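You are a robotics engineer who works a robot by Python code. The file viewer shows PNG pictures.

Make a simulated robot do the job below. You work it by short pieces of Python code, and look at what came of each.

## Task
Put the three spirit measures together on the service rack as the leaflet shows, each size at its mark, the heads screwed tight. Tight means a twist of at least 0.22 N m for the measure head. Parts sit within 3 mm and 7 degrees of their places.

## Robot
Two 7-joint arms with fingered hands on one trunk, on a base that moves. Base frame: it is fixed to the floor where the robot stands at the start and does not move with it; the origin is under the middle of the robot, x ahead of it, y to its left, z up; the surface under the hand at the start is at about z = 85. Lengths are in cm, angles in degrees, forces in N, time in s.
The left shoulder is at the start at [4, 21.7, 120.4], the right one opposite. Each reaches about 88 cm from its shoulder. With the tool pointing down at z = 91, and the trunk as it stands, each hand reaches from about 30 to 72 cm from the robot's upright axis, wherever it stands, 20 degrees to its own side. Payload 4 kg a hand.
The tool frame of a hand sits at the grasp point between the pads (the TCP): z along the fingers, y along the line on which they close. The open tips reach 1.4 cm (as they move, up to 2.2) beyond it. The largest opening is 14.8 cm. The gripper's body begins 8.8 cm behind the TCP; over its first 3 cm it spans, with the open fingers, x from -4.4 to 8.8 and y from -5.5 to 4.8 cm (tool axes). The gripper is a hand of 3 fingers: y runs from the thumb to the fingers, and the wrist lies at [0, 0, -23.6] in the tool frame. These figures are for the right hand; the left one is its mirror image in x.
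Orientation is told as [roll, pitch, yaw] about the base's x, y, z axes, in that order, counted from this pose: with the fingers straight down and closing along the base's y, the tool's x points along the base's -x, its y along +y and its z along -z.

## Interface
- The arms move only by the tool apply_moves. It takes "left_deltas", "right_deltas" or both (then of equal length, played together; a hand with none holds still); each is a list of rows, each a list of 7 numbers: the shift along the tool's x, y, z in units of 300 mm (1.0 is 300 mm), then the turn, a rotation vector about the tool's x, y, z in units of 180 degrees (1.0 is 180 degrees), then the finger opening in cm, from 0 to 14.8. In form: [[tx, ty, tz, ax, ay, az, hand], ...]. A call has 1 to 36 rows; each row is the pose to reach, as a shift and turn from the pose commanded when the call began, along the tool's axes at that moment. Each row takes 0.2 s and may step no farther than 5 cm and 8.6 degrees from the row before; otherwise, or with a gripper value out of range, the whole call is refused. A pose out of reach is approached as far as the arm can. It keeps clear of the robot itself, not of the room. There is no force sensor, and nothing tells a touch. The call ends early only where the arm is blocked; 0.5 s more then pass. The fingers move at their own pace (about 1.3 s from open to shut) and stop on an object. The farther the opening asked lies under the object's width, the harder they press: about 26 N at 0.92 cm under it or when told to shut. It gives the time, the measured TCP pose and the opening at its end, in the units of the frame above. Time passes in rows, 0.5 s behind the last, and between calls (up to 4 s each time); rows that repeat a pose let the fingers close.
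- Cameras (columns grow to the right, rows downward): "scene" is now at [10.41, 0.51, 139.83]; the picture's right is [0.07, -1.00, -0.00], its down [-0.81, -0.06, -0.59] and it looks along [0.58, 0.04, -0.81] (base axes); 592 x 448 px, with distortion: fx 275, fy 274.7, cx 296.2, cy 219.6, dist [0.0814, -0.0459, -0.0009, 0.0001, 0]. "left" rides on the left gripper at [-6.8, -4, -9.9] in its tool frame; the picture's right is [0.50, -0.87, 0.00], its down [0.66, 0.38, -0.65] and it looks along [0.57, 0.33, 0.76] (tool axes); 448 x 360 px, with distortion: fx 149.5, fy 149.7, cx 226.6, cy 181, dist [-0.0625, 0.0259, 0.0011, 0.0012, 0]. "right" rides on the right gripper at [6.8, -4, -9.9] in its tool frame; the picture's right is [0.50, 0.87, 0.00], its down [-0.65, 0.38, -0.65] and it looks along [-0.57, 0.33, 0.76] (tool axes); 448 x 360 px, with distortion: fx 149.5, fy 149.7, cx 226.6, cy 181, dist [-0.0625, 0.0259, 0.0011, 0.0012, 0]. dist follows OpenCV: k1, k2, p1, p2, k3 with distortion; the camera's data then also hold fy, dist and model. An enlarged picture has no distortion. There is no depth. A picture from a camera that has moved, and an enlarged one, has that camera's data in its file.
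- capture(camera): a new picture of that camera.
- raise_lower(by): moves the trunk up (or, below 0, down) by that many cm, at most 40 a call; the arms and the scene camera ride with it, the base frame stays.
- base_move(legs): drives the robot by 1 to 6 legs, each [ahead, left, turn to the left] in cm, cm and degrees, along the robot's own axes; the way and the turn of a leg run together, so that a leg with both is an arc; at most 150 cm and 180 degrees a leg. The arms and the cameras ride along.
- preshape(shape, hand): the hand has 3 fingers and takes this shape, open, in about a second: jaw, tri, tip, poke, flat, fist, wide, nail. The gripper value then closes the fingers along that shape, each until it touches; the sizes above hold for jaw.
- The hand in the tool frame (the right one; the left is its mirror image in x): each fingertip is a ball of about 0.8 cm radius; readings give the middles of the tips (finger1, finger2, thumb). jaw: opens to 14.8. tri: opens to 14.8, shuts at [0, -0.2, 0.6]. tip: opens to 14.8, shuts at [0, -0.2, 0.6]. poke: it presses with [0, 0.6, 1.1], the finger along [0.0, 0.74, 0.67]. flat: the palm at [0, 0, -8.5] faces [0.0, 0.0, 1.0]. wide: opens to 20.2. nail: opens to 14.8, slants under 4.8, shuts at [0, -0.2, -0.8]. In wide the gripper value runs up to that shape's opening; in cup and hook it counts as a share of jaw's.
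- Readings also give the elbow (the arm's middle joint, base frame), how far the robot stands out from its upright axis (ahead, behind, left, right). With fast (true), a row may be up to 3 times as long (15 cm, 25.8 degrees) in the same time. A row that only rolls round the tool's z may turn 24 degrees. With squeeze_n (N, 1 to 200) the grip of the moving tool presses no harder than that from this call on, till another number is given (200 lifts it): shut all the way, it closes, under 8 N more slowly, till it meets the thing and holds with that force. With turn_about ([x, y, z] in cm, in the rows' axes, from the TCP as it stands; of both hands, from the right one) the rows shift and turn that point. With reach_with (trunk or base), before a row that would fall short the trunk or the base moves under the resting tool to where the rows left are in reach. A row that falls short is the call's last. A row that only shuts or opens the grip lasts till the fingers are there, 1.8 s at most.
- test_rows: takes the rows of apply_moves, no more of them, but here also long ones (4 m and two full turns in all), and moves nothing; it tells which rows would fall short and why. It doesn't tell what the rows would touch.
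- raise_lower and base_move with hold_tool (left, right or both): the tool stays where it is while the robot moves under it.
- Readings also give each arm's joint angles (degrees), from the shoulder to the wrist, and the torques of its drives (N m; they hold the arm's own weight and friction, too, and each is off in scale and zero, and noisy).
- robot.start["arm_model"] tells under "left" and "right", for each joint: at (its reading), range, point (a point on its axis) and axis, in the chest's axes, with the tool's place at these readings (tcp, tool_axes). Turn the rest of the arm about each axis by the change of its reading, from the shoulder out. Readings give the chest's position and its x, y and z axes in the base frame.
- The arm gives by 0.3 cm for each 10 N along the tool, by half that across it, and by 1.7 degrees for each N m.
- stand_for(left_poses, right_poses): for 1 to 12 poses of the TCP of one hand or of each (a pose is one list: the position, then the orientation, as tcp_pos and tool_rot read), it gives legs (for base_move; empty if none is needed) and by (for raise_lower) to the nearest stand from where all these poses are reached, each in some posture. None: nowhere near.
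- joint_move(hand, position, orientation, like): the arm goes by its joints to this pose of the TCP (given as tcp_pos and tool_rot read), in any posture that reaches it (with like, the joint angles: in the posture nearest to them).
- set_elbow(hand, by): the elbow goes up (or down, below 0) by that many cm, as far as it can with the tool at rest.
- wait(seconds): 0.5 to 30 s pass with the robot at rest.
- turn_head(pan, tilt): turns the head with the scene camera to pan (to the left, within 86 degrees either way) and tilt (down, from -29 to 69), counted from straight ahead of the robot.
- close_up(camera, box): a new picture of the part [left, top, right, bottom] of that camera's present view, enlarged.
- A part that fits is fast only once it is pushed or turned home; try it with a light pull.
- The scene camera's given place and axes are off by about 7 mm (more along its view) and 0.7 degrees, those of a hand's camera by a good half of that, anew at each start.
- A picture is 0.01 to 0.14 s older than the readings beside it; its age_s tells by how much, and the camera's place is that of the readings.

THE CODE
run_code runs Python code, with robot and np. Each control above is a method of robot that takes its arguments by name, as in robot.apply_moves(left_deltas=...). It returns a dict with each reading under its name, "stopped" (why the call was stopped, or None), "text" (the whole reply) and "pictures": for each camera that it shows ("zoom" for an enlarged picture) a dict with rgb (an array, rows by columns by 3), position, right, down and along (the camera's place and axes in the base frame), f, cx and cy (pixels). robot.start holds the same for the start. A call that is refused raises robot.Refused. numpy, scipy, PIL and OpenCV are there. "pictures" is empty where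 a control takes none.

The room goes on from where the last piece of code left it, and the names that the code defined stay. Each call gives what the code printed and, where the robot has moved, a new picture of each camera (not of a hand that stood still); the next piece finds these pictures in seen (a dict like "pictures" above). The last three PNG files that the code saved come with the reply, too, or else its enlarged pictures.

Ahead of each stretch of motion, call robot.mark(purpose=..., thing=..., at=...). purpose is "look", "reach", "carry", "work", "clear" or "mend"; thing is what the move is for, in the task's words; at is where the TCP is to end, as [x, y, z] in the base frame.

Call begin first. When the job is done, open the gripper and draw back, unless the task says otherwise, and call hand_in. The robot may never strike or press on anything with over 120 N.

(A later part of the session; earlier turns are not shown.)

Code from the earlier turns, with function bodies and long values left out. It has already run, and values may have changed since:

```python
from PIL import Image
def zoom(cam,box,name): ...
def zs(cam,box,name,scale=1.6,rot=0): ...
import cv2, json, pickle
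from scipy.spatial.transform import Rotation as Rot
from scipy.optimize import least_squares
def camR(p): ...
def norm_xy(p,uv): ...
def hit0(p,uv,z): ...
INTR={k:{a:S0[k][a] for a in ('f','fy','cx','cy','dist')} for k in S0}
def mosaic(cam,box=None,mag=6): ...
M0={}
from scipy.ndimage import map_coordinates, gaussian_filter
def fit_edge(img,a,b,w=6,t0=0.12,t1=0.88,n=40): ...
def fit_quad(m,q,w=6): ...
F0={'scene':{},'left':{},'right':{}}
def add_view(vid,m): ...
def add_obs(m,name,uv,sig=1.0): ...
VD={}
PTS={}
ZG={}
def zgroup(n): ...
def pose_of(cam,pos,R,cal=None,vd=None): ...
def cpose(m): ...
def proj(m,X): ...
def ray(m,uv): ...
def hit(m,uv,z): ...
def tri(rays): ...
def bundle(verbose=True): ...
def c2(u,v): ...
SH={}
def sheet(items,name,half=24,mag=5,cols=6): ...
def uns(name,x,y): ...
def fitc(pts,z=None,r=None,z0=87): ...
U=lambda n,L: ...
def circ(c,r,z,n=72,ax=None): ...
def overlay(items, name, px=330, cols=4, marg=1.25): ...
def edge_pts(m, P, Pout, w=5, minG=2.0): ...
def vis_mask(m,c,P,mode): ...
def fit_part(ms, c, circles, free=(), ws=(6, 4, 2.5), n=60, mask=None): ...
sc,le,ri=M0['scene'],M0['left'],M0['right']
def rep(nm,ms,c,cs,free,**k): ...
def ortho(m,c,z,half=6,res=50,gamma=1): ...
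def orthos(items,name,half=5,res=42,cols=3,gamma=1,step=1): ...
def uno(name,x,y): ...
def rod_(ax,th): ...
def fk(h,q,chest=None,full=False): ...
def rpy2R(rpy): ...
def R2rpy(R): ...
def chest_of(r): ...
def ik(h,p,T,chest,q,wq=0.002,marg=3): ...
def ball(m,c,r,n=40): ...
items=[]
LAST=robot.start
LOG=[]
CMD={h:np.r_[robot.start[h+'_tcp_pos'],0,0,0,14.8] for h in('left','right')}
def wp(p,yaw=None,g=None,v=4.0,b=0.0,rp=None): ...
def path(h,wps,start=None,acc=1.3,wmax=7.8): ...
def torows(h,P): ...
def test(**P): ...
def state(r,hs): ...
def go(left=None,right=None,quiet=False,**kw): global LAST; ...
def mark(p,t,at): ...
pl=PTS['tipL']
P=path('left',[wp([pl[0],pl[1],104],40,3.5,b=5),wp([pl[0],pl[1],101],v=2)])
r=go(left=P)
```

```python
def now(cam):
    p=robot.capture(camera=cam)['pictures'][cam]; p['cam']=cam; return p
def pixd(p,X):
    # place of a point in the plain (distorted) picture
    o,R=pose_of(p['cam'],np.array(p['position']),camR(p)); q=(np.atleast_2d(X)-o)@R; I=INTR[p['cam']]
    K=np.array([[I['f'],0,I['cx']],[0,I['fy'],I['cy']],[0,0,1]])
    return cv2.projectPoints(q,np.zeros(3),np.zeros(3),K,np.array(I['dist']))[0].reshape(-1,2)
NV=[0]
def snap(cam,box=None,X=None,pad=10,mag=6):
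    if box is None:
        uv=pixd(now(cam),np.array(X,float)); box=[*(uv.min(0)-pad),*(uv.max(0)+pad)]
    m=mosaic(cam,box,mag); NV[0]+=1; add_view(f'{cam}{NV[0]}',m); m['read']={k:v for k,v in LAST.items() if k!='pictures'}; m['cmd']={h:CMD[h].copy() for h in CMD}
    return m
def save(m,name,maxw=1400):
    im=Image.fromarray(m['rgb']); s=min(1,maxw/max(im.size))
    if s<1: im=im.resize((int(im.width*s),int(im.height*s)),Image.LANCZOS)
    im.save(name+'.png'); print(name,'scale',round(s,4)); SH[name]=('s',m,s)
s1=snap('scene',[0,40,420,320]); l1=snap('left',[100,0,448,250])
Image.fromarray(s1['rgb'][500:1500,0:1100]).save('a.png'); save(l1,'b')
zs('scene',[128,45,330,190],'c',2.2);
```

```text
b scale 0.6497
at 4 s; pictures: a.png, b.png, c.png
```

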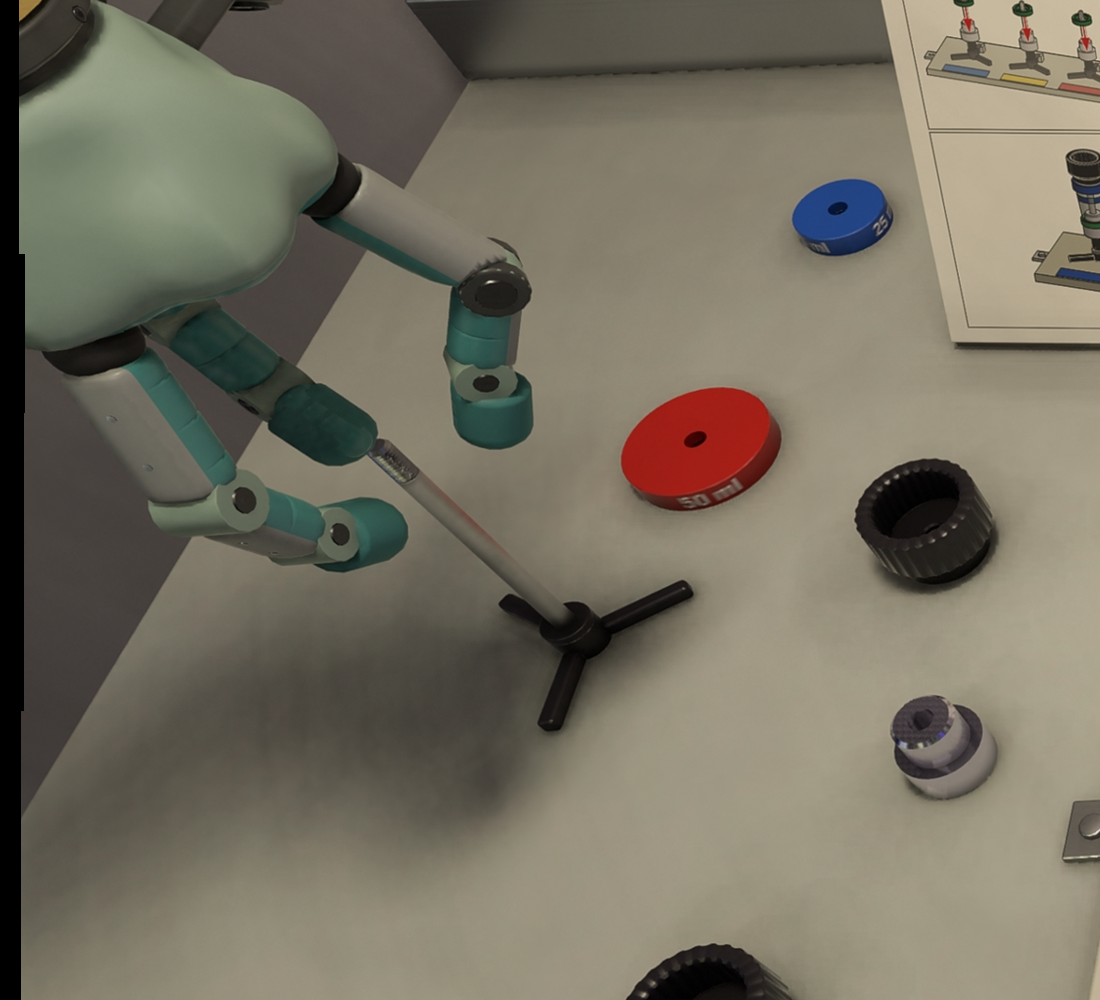

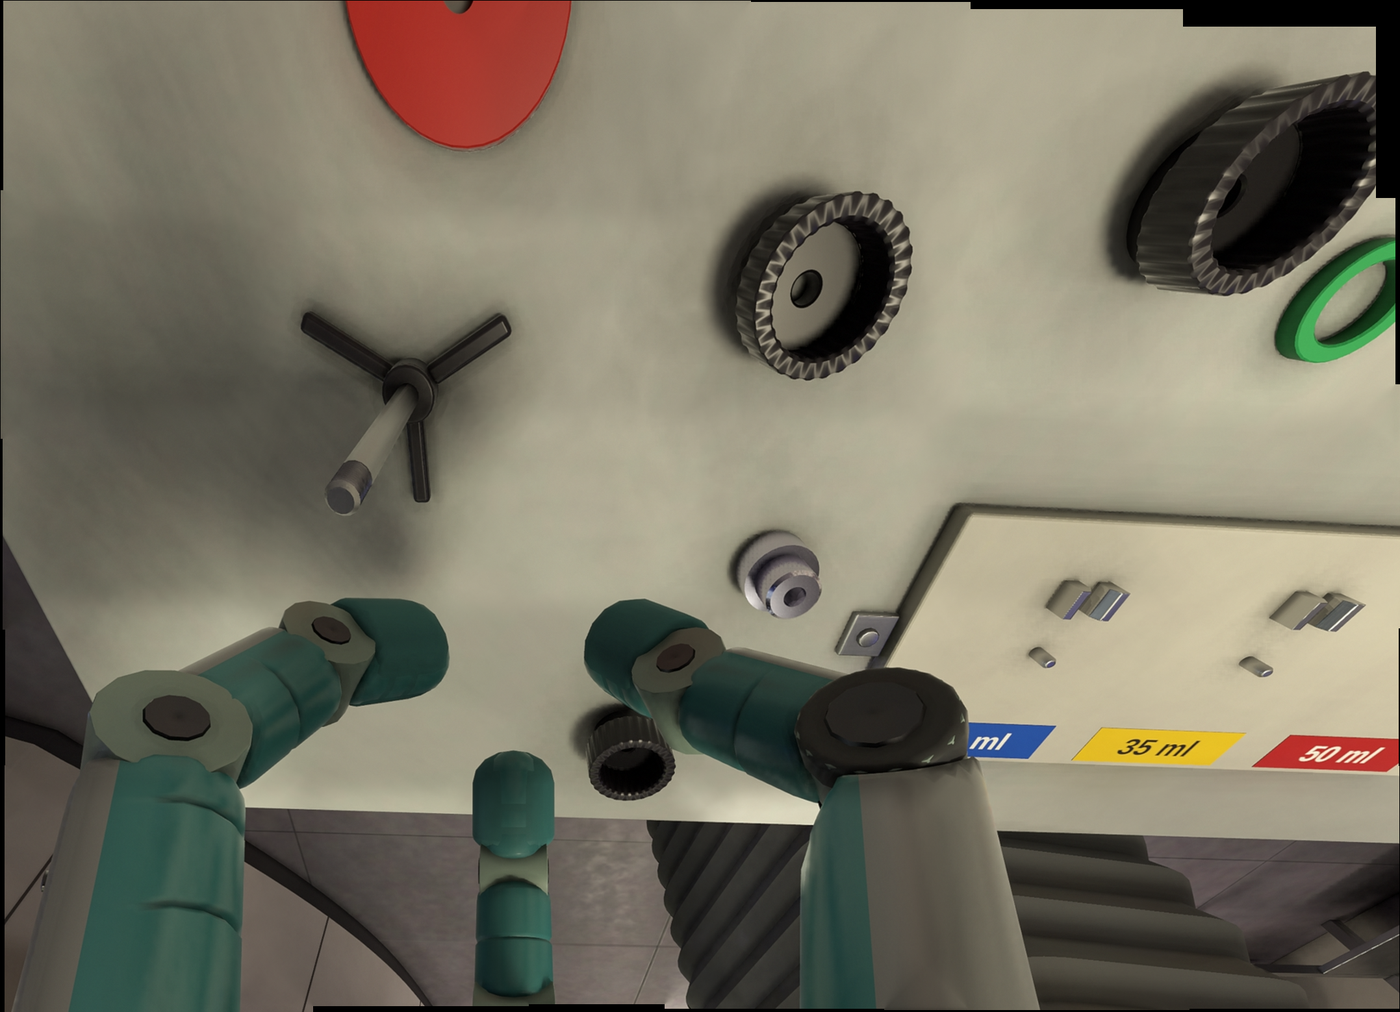

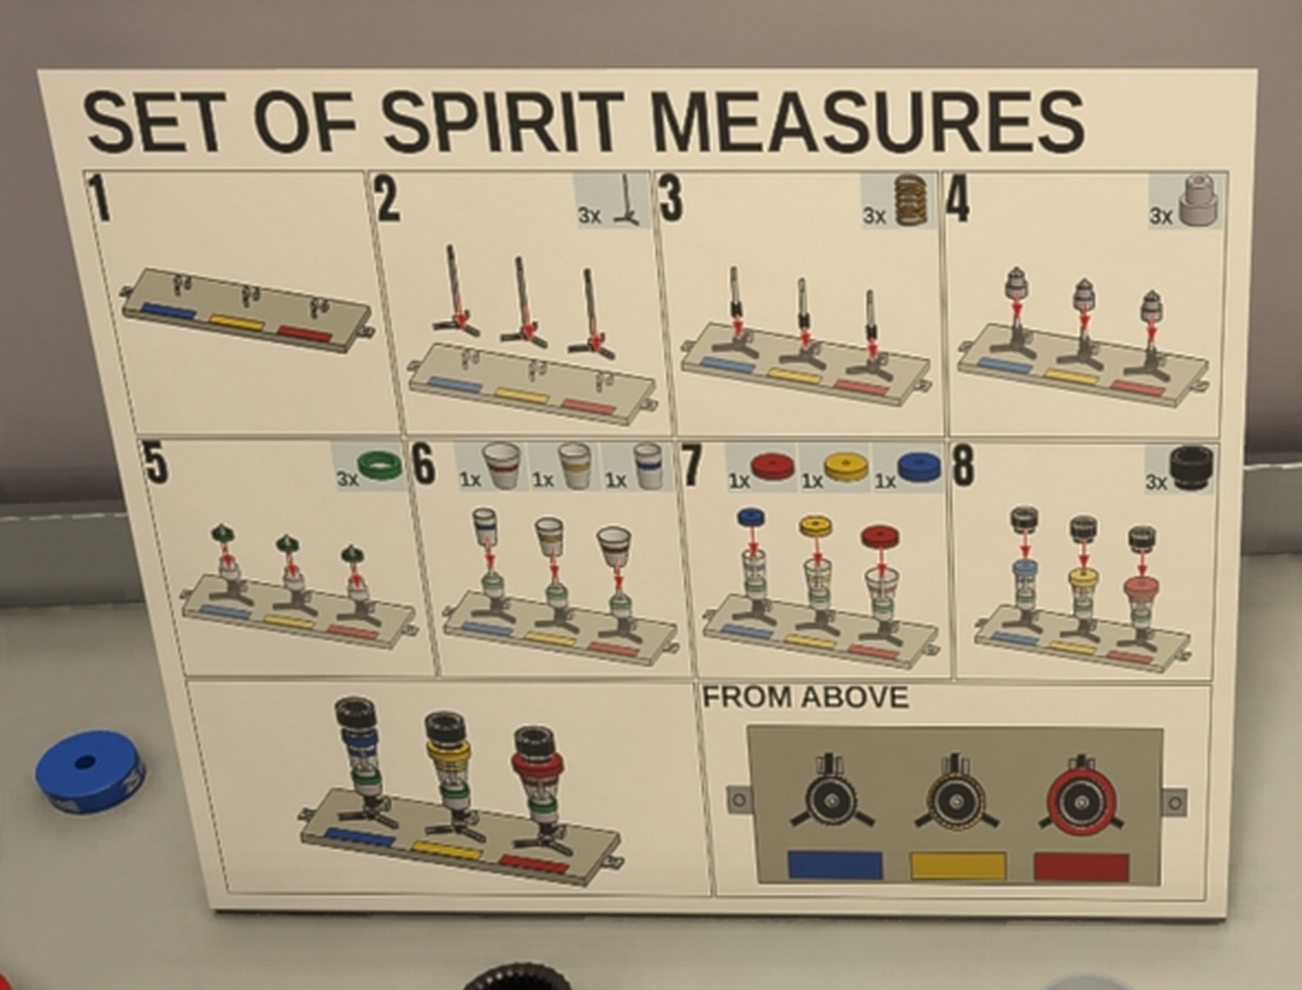

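```python
LM={}
def def_lm(name,m,X,half):
    X=np.array(X,float); LM[name]=(ortho(m,X,X[2],half,40).astype(np.float32),half); PTS[name]=X.copy(); add_obs(m,name,proj(m,X),0.5)
tdir=(PTS['pin1']-PTS['pin3']); tdir[2]=0; tdir/=np.linalg.norm(tdir); ndir=np.array([tdir[1],-tdir[0],0])
for k in 'BYR':
    c=np.mean([PTS[f'lab{k}{i}'] for i in range(4)],0)
    def_lm(f'lab{k}n',sc,c+tdir*1.3,0.95); def_lm(f'lab{k}m',sc,c-tdir*1.2,0.95)
    for i in(0,1):
        X=hit(sc,F0['scene'][f'lab{k}{i}'],ZG['lab']); LM[f'lab{k}{i}']=(ortho(sc,X,X[2],0.6,40).astype(np.float32),0.6)
def track(m,search=0.6,thr=0.9,verbose=True):
    got=[]
    for n,(tp,half) in LM.items():
        X=PTS[n]; o,R=cpose(m)
        if (X-o)@R[:,2]<3: continue
        uv=proj(m,X); H,W=m['rgb'].shape[:2]
        if not(10<uv[0]<W-10 and 10<uv[1]<H-10): continue
        im=ortho(m,X,X[2],half+search,40).astype(np.float32)
        cc=cv2.matchTemplate(cv2.GaussianBlur(im,(0,0),1.2),cv2.GaussianBlur(tp,(0,0),1.2),cv2.TM_CCOEFF_NORMED); i,j=np.unravel_index(np.argmax(cc),cc.shape)
        if cc[i,j]<thr or not(0<i<cc.shape[0]-1 and 0<j<cc.shape[1]-1): continue
        di=0.5*(cc[i-1,j]-cc[i+1,j])/(cc[i-1,j]-2*cc[i,j]+cc[i+1,j]); dj=0.5*(cc[i,j-1]-cc[i,j+1])/(cc[i,j-1]-2*cc[i,j]+cc[i,j+1])
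        d=-np.array([i+di-(cc.shape[0]-1)/2,j+dj-(cc.shape[1]-1)/2,0])/40
        add_obs(m,n,proj(m,X+d),0.6); got.append((n,d[:2].round(2).tolist(),round(float(cc[i,j]),2)))
    if verbose: print(m['vid'],got)
    return got
for m in (le,ri,s1,l1): track(m)
def tool_from_cam(m):
    h=m['cam']; sgn=-1 if h=='left' else 1
    return None
for m,r in((le,robot.start),(l1,LAST),(ri,robot.start)):
    h=m['cam']; T=rpy2R(r[h+'_tool_rot']); print(h,T.T@(m['position']-np.array(r[h+'_tcp_pos'])),(T.T@camR(m)).T.round(4).tolist())
print(sc['position'],s1['position'],camR(sc).T.round(4).tolist(),camR(s1).T.round(4).tolist())
sb=0.6497
pk={'tipL2':np.array([342,499])/sb,'boL':np.array([795,596])/sb,'pin1':np.array([1048,662])/sb,'pin2':np.array([1265,671])/sb,'rivL':np.array([868,637])/sb,'he1h':np.array([807,288])/sb}
sheet([(k,l1,v) for k,v in pk.items()]+[('tip',s1,(378,947))]+[(k,s1,proj(s1,PTS[k])) for k in('boL','pin1','pin2','pin3','diR','diB','lfTL','lfBL','lfBR') if k in PTS],'a',half=24,mag=5,cols=5)
```

```text
left0 [('labBn', [-0.03, -0.0], 0.99), ('labBm', [-0.03, -0.01], 0.99), ('labB0', [0.0, -0.01], 1.0), ('labB1', [-0.01, 0.0], 1.0), ('labYn', [-0.03, 0.01], 0.99), ('labYm', [-0.04, 0.01], 0.99), ('labY0', [-0.01, -0.0], 0.99), ('labY1', [-0.01, 0.0], 1.0), ('labRn', [-0.05, -0.01], 0.99), ('labRm', [-0.05, -0.01], 1.0), ('labR0', [-0.01, -0.0], 1.0), ('labR1', [-0.01, 0.0], 1.0)]
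right0 [('labBn', [-0.02, 0.05], 0.99), ('labBm', [-0.02, 0.04], 0.99), ('labB0', [-0.01, 0.01], 1.0), ('labRn', [-0.02, 0.04], 0.99), ('labRm', [-0.02, 0.04], 0.99), ('labR1', [0.01, 0.0], 1.0)]
scene1 [('labBn', [-0.0, -0.0], 0.99), ('labBm', [-0.0, -0.0], 0.99), ('labB0', [-0.01, -0.0], 1.0), ('labB1', [-0.01, 0.0], 1.0), ('labYn', [-0.0, 0.0], 0.99), ('labYm', [-0.01, -0.0], 0.99), ('labY0', [-0.01, -0.01], 1.0), ('labY1', [-0.01, -0.02], 1.0), ('labRn', [-0.01, -0.02], 1.0), ('labRm', [-0.01, -0.02], 1.0), ('labR0', [-0.01, -0.02], 1.0), ('labR1', [-0.01, -0.01], 1.0)]
left2 [('labBm', [-0.19, -0.04], 0.99), ('labB1', [-0.16, 0.03], 0.99), ('labYn', [-0.19, 0.02], 0.98), ('labYm', [-0.2, 0.04], 0.99), ('labY0', [-0.17, 0.06], 0.97), ('labY1', [-0.17, 0.11], 0.99), ('labRn', [-0.2, 0.09], 0.99), ('labRm', [-0.2, 0.11], 0.98), ('labR0', [-0.17, 0.17], 1.0)]
left [-6.96 -3.83 -9.94] [[0.5001, -0.866, 0.0008], [0.656, 0.3782, -0.6531], [0.5653, 0.3271, 0.7573]]
left [-6.86 -3.99 -9.76] [[0.5003, -0.8658, 0.0006], [0.6565, 0.3789, -0.6522], [0.5645, 0.3267, 0.758]]
right [  6.91  -3.98 -10.04] [[0.4993, 0.8664, -0.0014], [-0.6547, 0.3763, -0.6555], [-0.5674, 0.3282, 0.7552]]
[ 10.41   0.51 139.83] [ 10.29   0.71 139.84] [[0.0739, -0.9973, -0.0008], [-0.8085, -0.0594, -0.5855], [0.5839, 0.044, -0.8106]] [[0.074, -0.9973, 0.0007], [-0.808, -0.0603, -0.5861], [0.5846, 0.0428, -0.8102]]
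at 4 s; pictures: a.png
```

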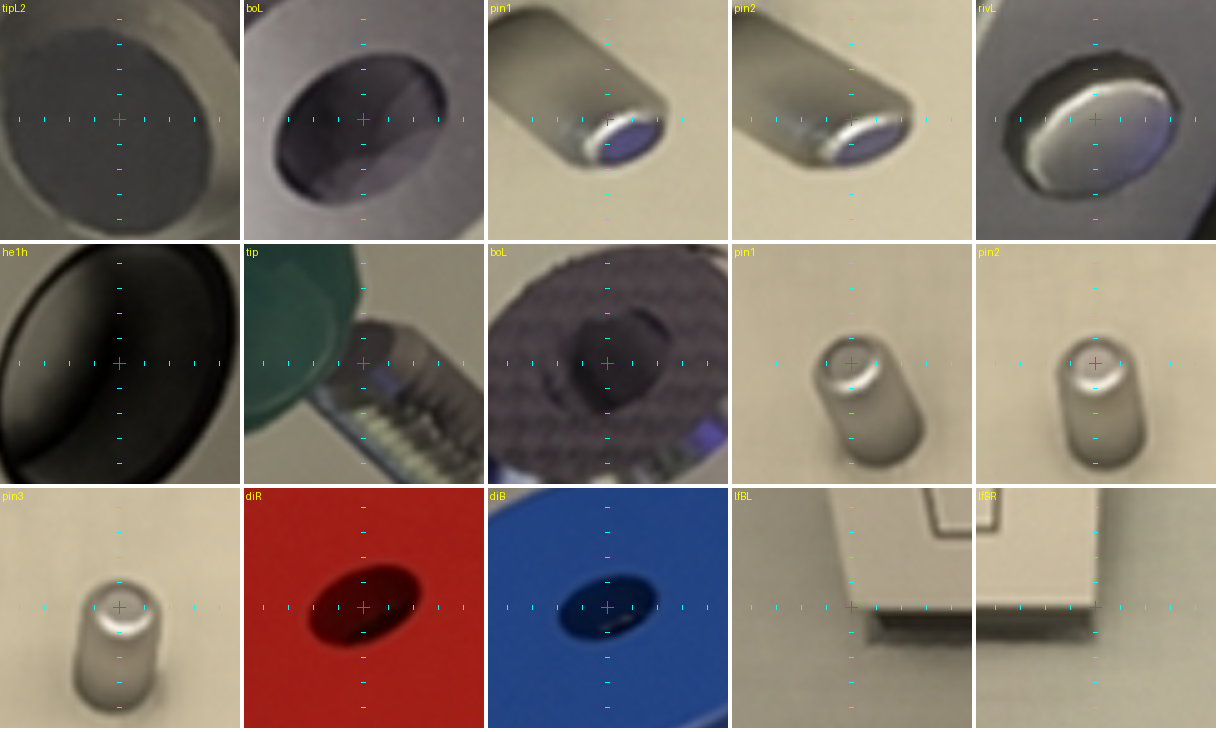

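```python
def pick(name,i,pt,x,y,sig=1.0):
    m,uv=uns(name,x,y); add_obs(m,pt,uv,sig); return uv
for pt,x,y in [('tipL2',109,131),('boL',361,129),('pin1',624,142),('pin2',869,142),('rivL',1100,139),('tipL2',360,350),('diR',364,605),('diB',608,607),('pin1',849,360),('pin2',1095,361),('pin3',122,605)]:
    pick('a',0,pt,x,y,2.0 if (pt,x)==('tipL2',360) else 1.0)
def zgroup(n):
    if n.startswith('lab'): return 'txt' if n[-1] in 'nm' else 'lab'
    if n in('pin1','pin2','pin3'): return 'pin'
    if n.startswith('riv'): return 'riv'
    if n in('tipL','tipF','tipR','tipL2','tipR2','tipF2'): return 'tip'
    if n in('boL','boM','boR'): return 'bo'
    if n in('diY','diR','diB'): return 'di'
    if n.startswith('lfB'): return 'lfB'
    return None
VSIG=np.array([.01,.01,.01,.015,.015,.015])
names,sd=bundle()
for n in('tipL','tipL2','pin1','pin2','pin3','tipR'): print(n,PTS[n],sd[names.index(n)])
print({k:v.round(3) for k,v in VD.items()})
orthos([('L sc',s1,PTS['tipL2'],85.45),('L le',l1,PTS['tipL2'],85.45)],'a',res=60)
```

```text
scene [ 0.54 -0.57 -0.62 -0.52 -0.25  0.45] sd [0.14 0.17 0.17 0.13 0.11 0.1 ]
left [-0.05 -0.3  -0.09 -0.15  0.49  0.05] sd [0.12 0.18 0.19 0.11 0.09 0.1 ]
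right [ 0.2  -0.19 -0.36 -0.27 -0.04 -0.32] sd [0.16 0.16 0.18 0.15 0.09 0.11]
rms 0.28 worst [('left0', 'pin1', array([-0.3,  0.9])), ('scene0', 'rivL', array([-0.7,  0.8])), ('scene1', 'pin1', array([0.2, 0.8])), ('scene1', 'pin2', array([-0.1,  0.8])), ('right0', 'boL', array([0.8, 0.3]))]
{'bo': 88.27, 'di': 86.28, 'lab': 86.32, 'lfB': 85.67, 'pin': 87.39, 'riv': 85.75, 'tip': 97.48, 'txt': 86.37}
tipL [39.69 44.71 97.48] [0.14 0.12 0.21]
tipL2 [42.81 49.53 97.48] [0.15 0.12 0.21]
pin1 [36.9  18.4  87.39] [0.13 0.1  0.2 ]
pin2 [38.3   7.46 87.39] [0.14 0.11 0.2 ]
pin3 [39.68 -3.48 87.39] [0.15 0.12 0.21]
tipR [ 43.28 -37.29  97.47] [0.19 0.19 0.21]
{'left0': array([ 0., -0.,  0.,  0.,  0., -0.]), 'right0': array([ 0., -0., -0., -0., -0., -0.]), 'scene0': array([ 0.,  0., -0., -0.,  0.,  0.]), 'left2': array([-0.,  0., -0., -0., -0.,  0.]), 'scene1': array([-0., -0.,  0.,  0., -0., -0.])}
at 4 s; pictures: a.png
```

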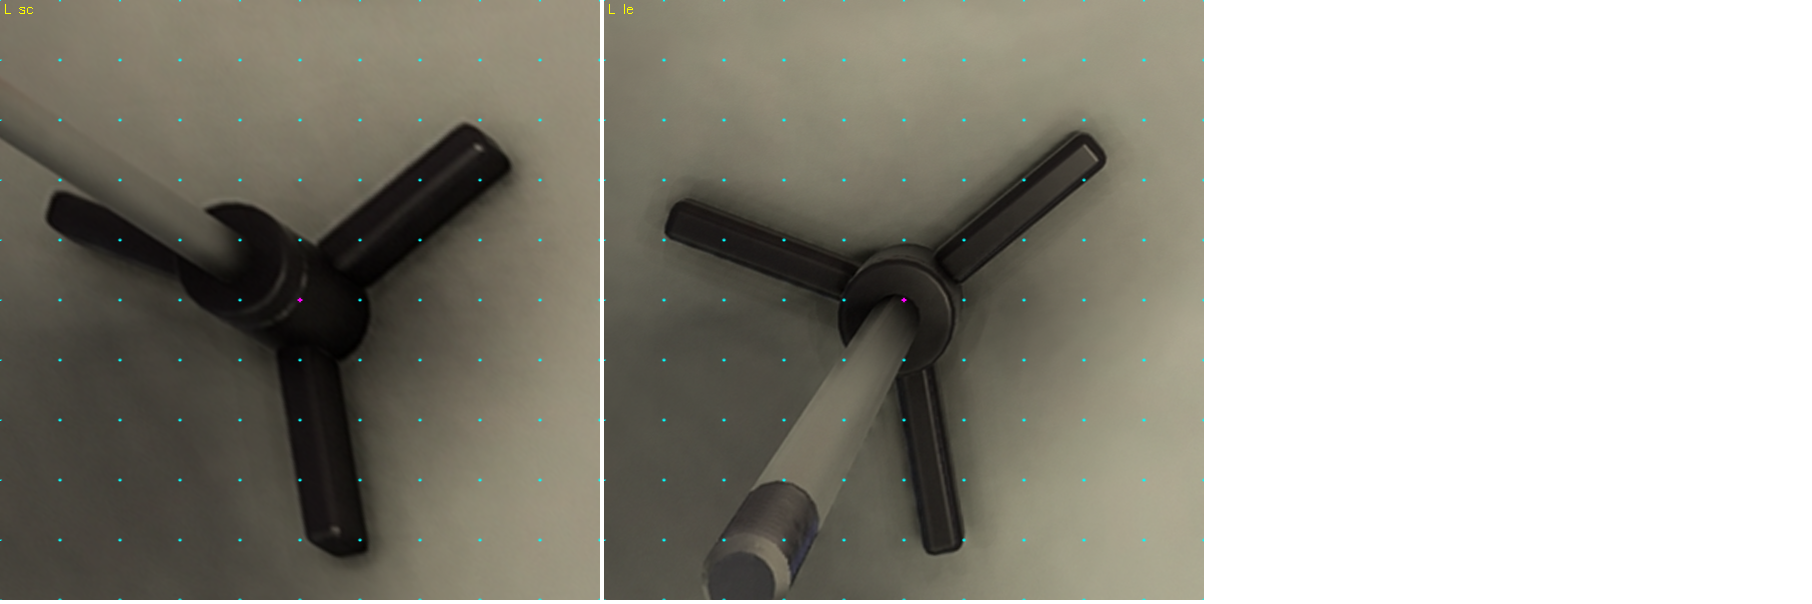

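```python
al=np.radians(40.85); c30,s30=np.cos(np.pi/6),0.5
MOUNT={'left':(np.array([-6.845,-3.952,-9.9]),np.array([[s30,-c30,0],[np.cos(al)*c30,np.cos(al)*s30,-np.sin(al)],[np.sin(al)*c30,np.sin(al)*s30,np.cos(al)]]).T),
       'right':(np.array([6.845,-3.952,-9.9]),np.array([[s30,c30,0],[-np.cos(al)*c30,np.cos(al)*s30,-np.sin(al)],[-np.sin(al)*c30,np.sin(al)*s30,np.cos(al)]]).T)}
def tool(m):
    t,Rm=MOUNT[m['cam']]; T=camR(m)@Rm.T; return np.array(m['position'])-T@t,T
for m in(le,ri,l1):
    p,T=tool(m); print(m['vid'],p,R2rpy(T))
def tips(m,gap,z=0.6):
    p,T=tool(m); rho=gap/2+0.8
    return [p+T@np.array([rho*np.cos(a),rho*np.sin(a),z]) for a in np.radians([30,150,270])]
items=[]
for m in(l1,s1):
    for i,c in enumerate(tips(l1,3.5)):
        p,T=tool(l1); items.append((f'{i} {m["cam"]}',m,[ball(m,c,0.8),np.array([c-T[:,2]*k for k in np.arange(-1,2.1,0.25)]),ball(m,c,1.05)]))
overlay(items,'a',px=440,cols=3,marg=1.5)
```

```text
left0 [ 44.31   9.44 116.17] [ 0.    0.01 -0.  ]
right0 [ 40.89 -19.21 111.29] [ 0.12  0.04 -0.05]
left2 [ 39.9   45.13 100.73] [-0.04 -0.04 39.98]
at 4 s; pictures: a.png
```

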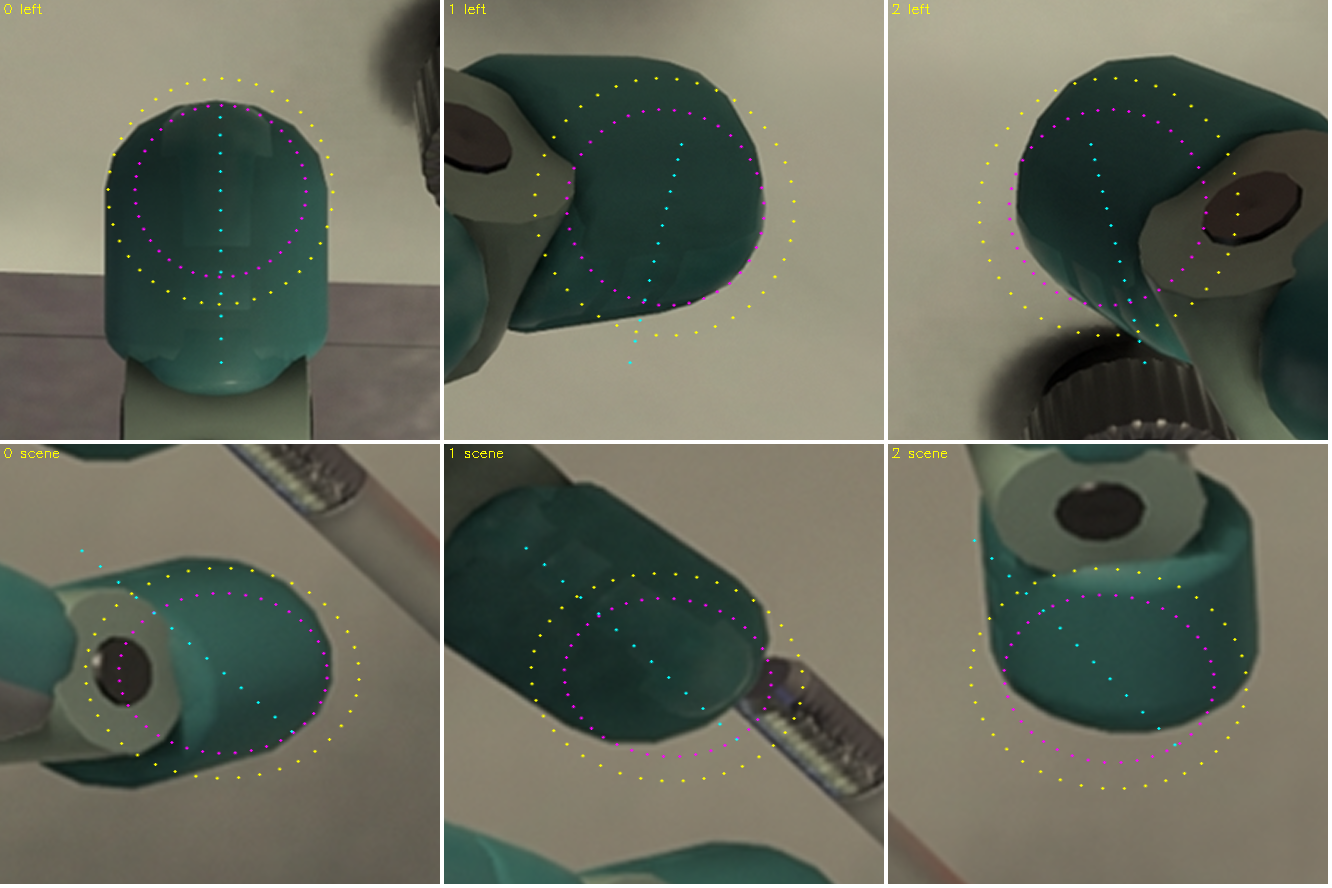

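```python
def actual(h):
    return tool(now(h))
ERR={}
def upd(h):
    p,T=actual(h); ERR[h]=p-CMD[h][:3]; e=R2rpy(T); print(h,'actual',p,e,'err',ERR[h]); return p,T
upd('left'); upd('right')
t=PTS['tipL2']; e=ERR['left']
P=path('left',[wp(np.r_[t[:2],101]-e,v=2.5,b=1.2),wp(np.r_[t[:2],90.3]-e,v=2.5)])
print(P)
mark('reach','plunger of the 25 ml measure',[t[0],t[1],90.3])
r=go(left=P); upd('left')
l2=snap('left',[150,70,300,250]); s2=snap('scene',X=[[t[0],t[1],85],[t[0],t[1],97]],pad=25)
save(l2,'a'); save(s2,'b')
```

```text
left actual [ 39.9   45.13 100.73] [-0.04 -0.04 39.98] err [ 0.04  0.17 -0.27]
right actual [ 40.85 -19.03 111.33] [ 0.03  0.07 -0.02] err [-0.09  0.17  0.19]
[[ 40.19  45.46 101.03   0.     0.    40.     3.5 ]
 [ 41.2   46.98 101.12   0.     0.    40.     3.5 ]
 [ 42.35  48.72 101.18   0.     0.    40.     3.5 ]
 [ 42.77  49.35 100.11   0.     0.    40.     3.5 ]
 [ 42.77  49.35  97.84   0.     0.    40.     3.5 ]
 [ 42.77  49.35  95.42   0.     0.    40.     3.5 ]
 [ 42.77  49.35  93.     0.     0.    40.     3.5 ]
 [ 42.77  49.35  91.18   0.     0.    40.     3.5 ]
 [ 42.77  49.35  90.57   0.     0.    40.     3.5 ]]
left t=6.6 cmd [42.77 49.35 90.57  0.    0.   40.    3.5 ] | read [42.77 49.44 90.71] [0.0, 0.1, 40.0] gap 3.58
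   q [92.2, 75.9, -103.7, 96.9, -119.0, 93.5, -56.9] tq [7.73, -0.11, 7.05, 0.78, -0.1, 0.15, 0.03] tips [[-2.17, 1.26, 0.62], [2.24, 1.35, 0.58], [0.0, -2.57, 0.57]] elb [15.7, 56.14, 120.38]
left actual [42.74 49.5  90.63] [-0.1  -0.02 40.1 ] err [-0.03  0.15  0.06]
a scale 1
b scale 1
at 7 s; pictures: scene, left, a.png, b.png
```

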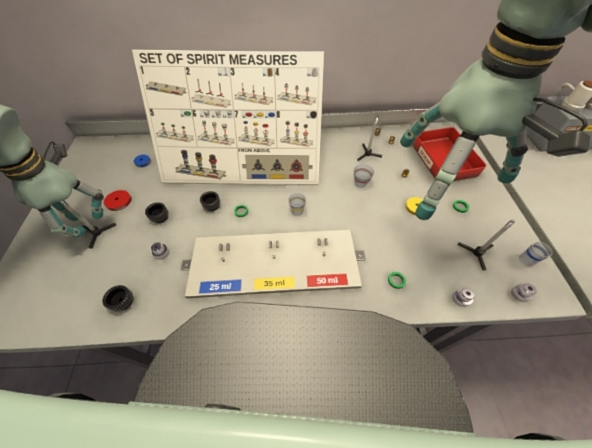

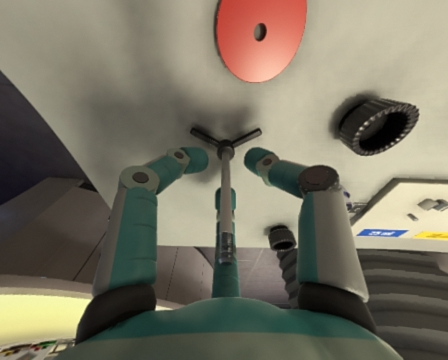

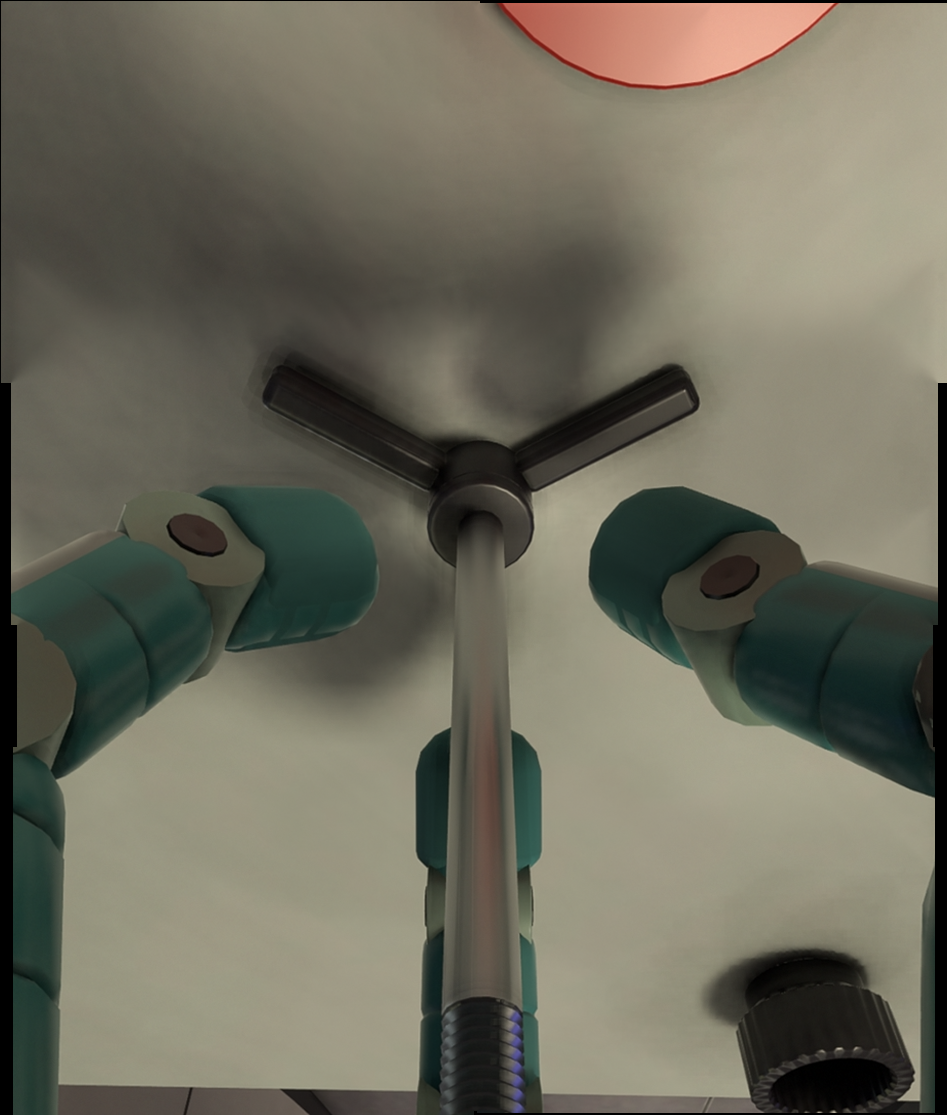

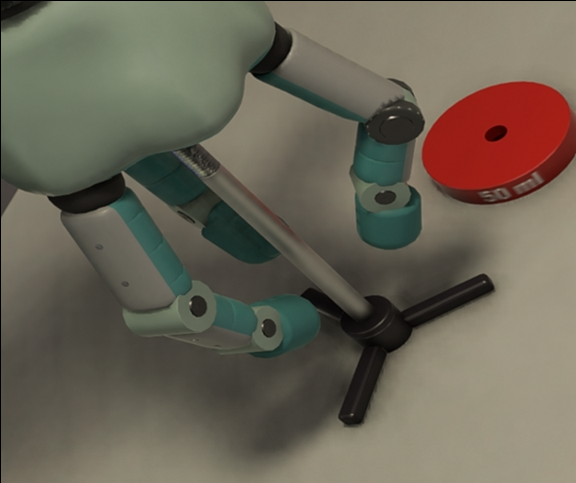

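```python
def cobs(m,pt,r,z=None,c=None,mode='all',ws=(8,5,3),sig=1.0,mask=None):
    c=PTS[pt] if c is None else c; z=c[2] if z is None else z
    cc,cs,e=fit_part([m],c,[[r,z,mode]],ws=ws,mask=mask); add_obs(m,pt,proj(m,np.r_[cc,z]),sig); print(m['vid'],pt,'shift',cc-np.array(c[:2]),e); return cc
l2b=snap('left',X=[PTS['diR']],pad=12); cobs(l2b,'diR',0.45)
l2c=snap('left',[215,240,240,275]); l2d=snap('left',[360,180,448,250]); track(l2d)
sheet([('tip',l2c,proj(l2c,PTS['tipL2'])),('diR',l2b,proj(l2b,PTS['diR']))],'c',half=80,mag=3)
def grip(h,g,n=1):
    k=CMD[h].copy(); k[6]=g; return np.array([k]*n)
def ang(v): return np.degrees(np.arctan2(v[1],v[0]))
RH=ang(PTS['pin1']-PTS['pin3'])-90; print('rack heading',RH)
c=CMD['left'].copy(); G=grip('left',0); s=PTS['pin1']; e=ERR['left']
P=np.vstack([G,path('left',[wp(c[:3]+[0,0,6.5],v=2.5,b=3),wp(np.r_[s[:2],97.5]-e,yaw=40+RH-69.6,b=2.5),wp(np.r_[s[:2],95.0]-e,v=1.5)],start=G[-1])])
print(len(P),test(left=P))
mark('carry','plunger of the 25 ml measure',[s[0],s[1],91.8])
r=go(left=P,squeeze_n=12); upd('left')
l3=snap('left',[140,60,320,280]); s3=snap('scene',X=[[s[0],s[1],86],[s[0],s[1],100]],pad=35)
save(l3,'a'); save(s3,'b')
```

```text
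left5 diR shift [0.05 0.06] (0.44, 60)
left7 [('labBn', [-0.02, -0.3], 0.98), ('labBm', [-0.03, -0.33], 0.98), ('labB0', [-0.01, -0.24], 0.99), ('labB1', [-0.01, -0.38], 0.99), ('labYn', [-0.03, -0.44], 0.98), ('labY0', [-0.02, -0.38], 0.91)]
rack heading 7.245958141745746
15 every row is in reach
left fingertips at the last pose, as now bent (base frame): [[39.4, 18.7, 94.5], [35.4, 20.4, 94.5], [35.9, 15.9, 94.5]]
left t=11.9 cmd [ 36.93  18.24  94.94   0.     0.   -22.35   0.  ] | read [36.9  18.46 95.15] [0.1, 0.2, -22.1] gap 0.44
   q [96.7, 45.5, -101.4, 132.0, -121.2, 98.6, -56.1] tq [9.46, -0.26, 5.69, 0.82, -0.07, -0.06, -0.09] tips [[-0.83, 0.45, 0.5], [0.92, 0.61, 0.61], [0.04, -0.83, 0.54]] elb [31.64, 45.44, 122.83]
left actual [37.14 18.4  95.24] [  0.07   0.16 -22.02] err [0.2  0.16 0.31]
a scale 1
b scale 1
at 12 s; pictures: scene, left, a.png, b.png
```

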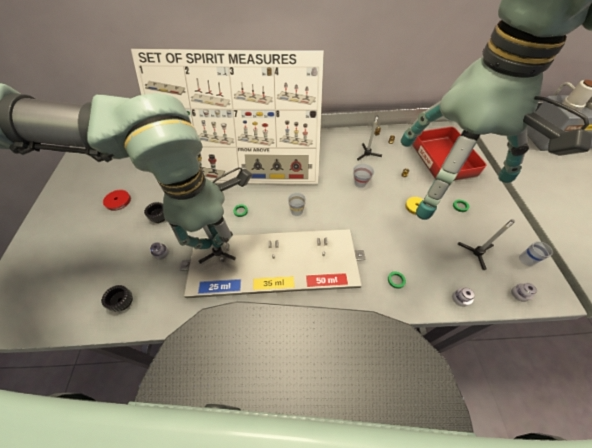

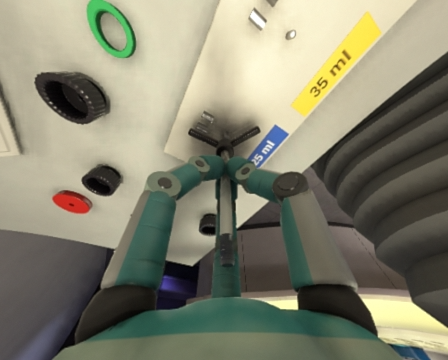

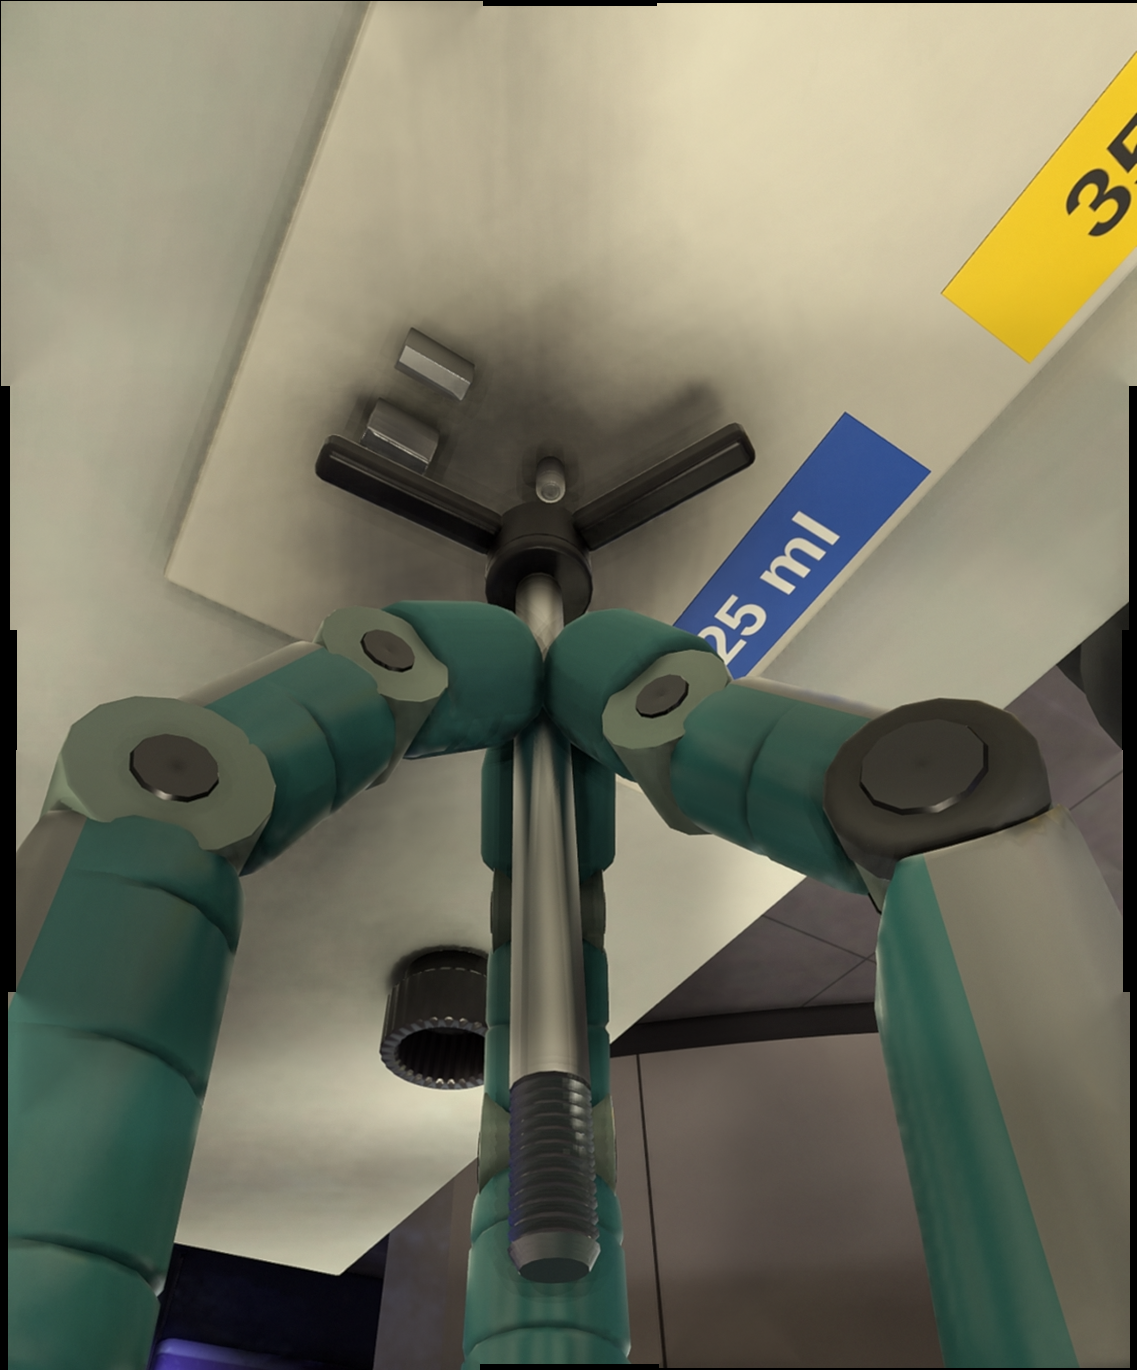

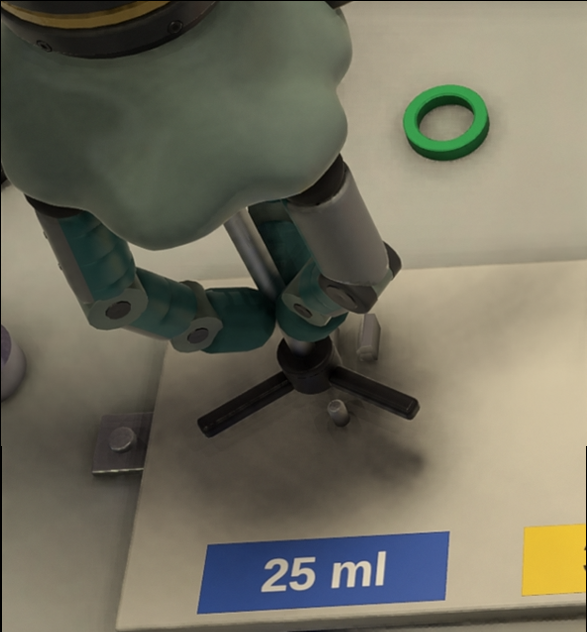

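```python
l3b=snap('left',[240,0,400,120]); s3b=snap('scene',[190,235,360,300])
for m in(l3,l3b,s3b): track(m,verbose=False)
cobs(l3,'pin1',0.18,ws=(6,3)); cobs(l3b,'pin2',0.18,ws=(6,3))
names,sd=bundle()
def el_cyl(a,b,r,n=12,sides=(1,-1)): return ('cyl',np.array(a,float),np.array(b,float),r,n,sides)
def el_cir(z,r,mode='all',n=40): return ('cir',z,r,mode,n)
def el_pts(m,el,p,R):
    o,_=cpose(m)
    if el[0]=='cyl':
        _,a,b,r,n,sides=el; A=p+R@a;B=p+R@b; ax=(B-A)/np.linalg.norm(B-A); C=A+np.linspace(0,1,n)[:,None]*(B-A)
        d=o-A; d=d-ax*(d@ax); L=np.linalg.norm(d); d/=L; s=np.cross(ax,d)
        P=np.vstack([C+r*(r/L*d+sg*np.sqrt(max(0,1-(r/L)**2))*s) for sg in sides]); return P,np.tile(ax,(len(P),1)),np.ones(len(P),bool)
    _,z,r,mode,n=el; t=np.linspace(0,2*np.pi,n,endpoint=False); nl=np.stack([np.cos(t),np.sin(t),0*t],1)@R.T
    P=p+R[:,2]*z+r*nl; d=o-P; d-=np.outer(d@R[:,2],R[:,2]); d/=np.linalg.norm(d,axis=1)[:,None]; f=(nl*d).sum(1)
    return P,np.cross(R[:,2],nl),{'all':f>-2,'near':f>0.05,'far':f<-0.05}[mode]
def search_edges(m,P,Tn,w,minG=1.0):
    uv=proj(m,P); t=proj(m,P+0.01*Tn)-uv; t/=np.linalg.norm(t,axis=1)[:,None]; nr=np.stack([t[:,1],-t[:,0]],1)
    ss=np.arange(-w-2,w+2.01,0.5); H,W=m['rgb'].shape[:2]
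    if 'lg' not in m: m['lg']=cv2.GaussianBlur(40*np.log(m['rgb'].astype(np.float32)+25),(0,0),0.8)
    pr=0
    for dt in(-1.5,0,1.5):
        G=(uv[:,None]+ss[None,:,None]*nr[:,None]+dt*t[:,None]).astype(np.float32); pr=pr+cv2.remap(m['lg'],G[...,0],G[...,1],cv2.INTER_LINEAR,borderMode=cv2.BORDER_REPLICATE)/3
    g=np.linalg.norm(np.gradient(gaussian_filter(pr,(0,1.0,0)),axis=1),axis=2)*2
    gw=g*np.exp(-0.5*(ss/w)**2)[None]*(np.abs(ss)<=w)[None]; i=np.argmax(gw,1).clip(1,len(ss)-2); k=np.arange(len(uv))
    a,b,c=g[k,i-1],g[k,i],g[k,i+1]; den=a-2*b+c
    off=np.where(den<-1e-6,0.5*(a-c)/np.where(den<-1e-6,den,-1),0).clip(-1,1)
    ok=(b>minG)&(b>=a*0.98)&(b>=c*0.98)&(uv[:,0]>4)&(uv[:,1]>4)&(uv[:,0]<W-4)&(uv[:,1]<H-4)
    return uv+(ss[i]+0.5*off)[:,None]*nr,ok,nr
def fit_pose(views,p,R,sig=(1,1,1,5,5,5),ws=(10,7,4,2.5),occ=None,verbose=True):
    # views: [(m,[elements])]; sig: prior widths (cm, deg) about the start pose, base axes
    p0=np.array(p,float);Rs=np.array(R); x=np.zeros(6); sig=np.array(sig,float)
    def ps(x): return p0+x[:3],Rot.from_rotvec(np.radians(x[3:])).as_matrix()@Rs
    for w in ws:
        E=[]; p,R=ps(x)
        for m,els in views:
            for el in els:
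                P,Tn,vis=el_pts(m,el,p,R); uv,ok,nr=search_edges(m,P,Tn,w); ok&=vis
                if occ is not None: ok&=~occ(m,P)
                E.append((m,el,uv,ok,nr))
        def res(x):
            p,R=ps(x); r=np.concatenate([(((proj(m,el_pts(m,el,p,R)[0])-uv)*nr).sum(1))[ok] for m,el,uv,ok,nr in E])
            k=max(1.0,w/4); r=np.sign(r)*np.sqrt(np.log1p((r/k)**2))*0.6
            return np.r_[r,x/sig]
        s=least_squares(res,x,x_scale=np.minimum(sig,[.1,.1,.1,1,1,1])); x=s.x
    sd=np.sqrt(np.diag(np.linalg.pinv(s.jac.T@s.jac))); p,R=ps(x)
    rr=np.concatenate([(((proj(m,el_pts(m,el,p,R)[0])-uv)*nr).sum(1))[ok] for m,el,uv,ok,nr in E])
    if verbose: print('fit',p,'rpy',Rot.from_matrix(R).as_euler('xyz',degrees=True),'sd',sd,'med',np.median(np.abs(rr)).round(2),'n',len(rr))
    return p,R
def ov_items(views,p,R,gamma=0.6,occ=None):
    out=[]
    for m,els in views:
        cs=[]
        for el in els:
            P,_,vis=el_pts(m,el,p,R)
            if occ is not None: vis=vis&~occ(m,P)
            if vis.any(): cs.append(P[vis])
        out.append((m['vid'],m,cs,gamma))
    return out
def Rz(a): return Rot.from_euler('z',a,degrees=True).as_matrix()
def arm_el(k,r0=1.2,r1=4.0): d=Rz(120*k)[:,0]; return el_cyl(d*r0+[0,0,.36],d*r1+[0,0,.36],0.365,10)
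ZT=ZG['tip']-12.3; print('table',ZT)
v=[(l2,[arm_el(0),arm_el(2),el_cir(0,.9,'near'),el_cir(1.5,.9,'all'),el_cyl([0,0,2.5],[0,0,10.5],.4,20)]),(s2,[arm_el(1),arm_el(2),el_cir(0,.9,'near'),el_cir(1.5,.9,'far'),el_cyl([0,0,6],[0,0,11],.4,14)])]
p_,R_=fit_pose(v,np.r_[PTS['tipL2'][:2],ZT],Rz(69.6))
pt2,T2=tool(l2); pt3,T3=tool(l3); pg=pt3+T3@T2.T@(p_-pt2); Rg=T3@T2.T@R_; print('guess',pg,'in tool before grasp',T2.T@(p_-pt2))
v3=[(l3,[arm_el(0),arm_el(2),el_cir(0,.9,'near'),el_cir(1.5,.9,'near'),el_cyl([0,0,6.5],[0,0,10.5],.4,14),el_cyl([0,0,2.4],[0,0,3.2],.4,4),el_cir(12.3,.3,'all',24)]),(s3,[arm_el(1),arm_el(2),el_cir(0,.9,'near'),el_cyl([0,0,7.5],[0,0,10],.4,8)])]
p3,R3=fit_pose(v3,pg,Rg,ws=(14,10,7,4,2.5))
print('in tool',T3.T@(p3-pt3),'pin',PTS['pin1'])
overlay(ov_items(v,p_,R_)+ov_items(v3,p3,R3),'a',px=680,cols=2,marg=1.1)
```

```text
left8 pin1 shift [-0.09  0.1 ] (0.34, 9)
left10 pin2 shift [-0.04 -0.  ] (0.44, 17)
scene [ 0.68 -0.38 -0.64 -0.51 -0.21  0.62] sd [0.09 0.16 0.16 0.11 0.09 0.07]
left [ 0.27 -0.01  0.07  0.17  0.36  0.21] sd [0.06 0.13 0.15 0.06 0.06 0.07]
right [ 0.28 -0.5  -0.52 -0.36 -0.16 -0.17] sd [0.07 0.15 0.17 0.14 0.07 0.08]
rms 1.58 worst [('left10', 'pin2', array([ -0.3, -19.1])), ('left8', 'pin1', array([ -0.7, -15. ])), ('scene0', 'pin2', array([-3.4,  0.6])), ('left0', 'pin2', array([-0.9,  3.3])), ('scene1', 'pin2', array([-3. ,  1.3]))]
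{'bo': 88.37, 'di': 86.36, 'lab': 86.39, 'lfB': 85.76, 'pin': 87.53, 'riv': 85.85, 'tip': 97.55, 'txt': 86.43}
table 85.2500376214095
fit [42.69 49.21 85.28] rpy [-0.17 -0.09 69.03] sd [0.01 0.01 0.01 0.07 0.12 0.15] med 0.41 n 173
guess [36.84 18.33 89.89] in tool before grasp [ 0.23 -0.18  5.36]
fit [36.94 18.31 89.89] rpy [-0.7  -0.99  9.74] sd [0.01 0.01 0.01 0.07 0.08 0.14] med 0.41 n 152
in tool [ 0.13 -0.16  5.36] pin [36.69 18.2  87.53]
at 12 s; pictures: a.png
```

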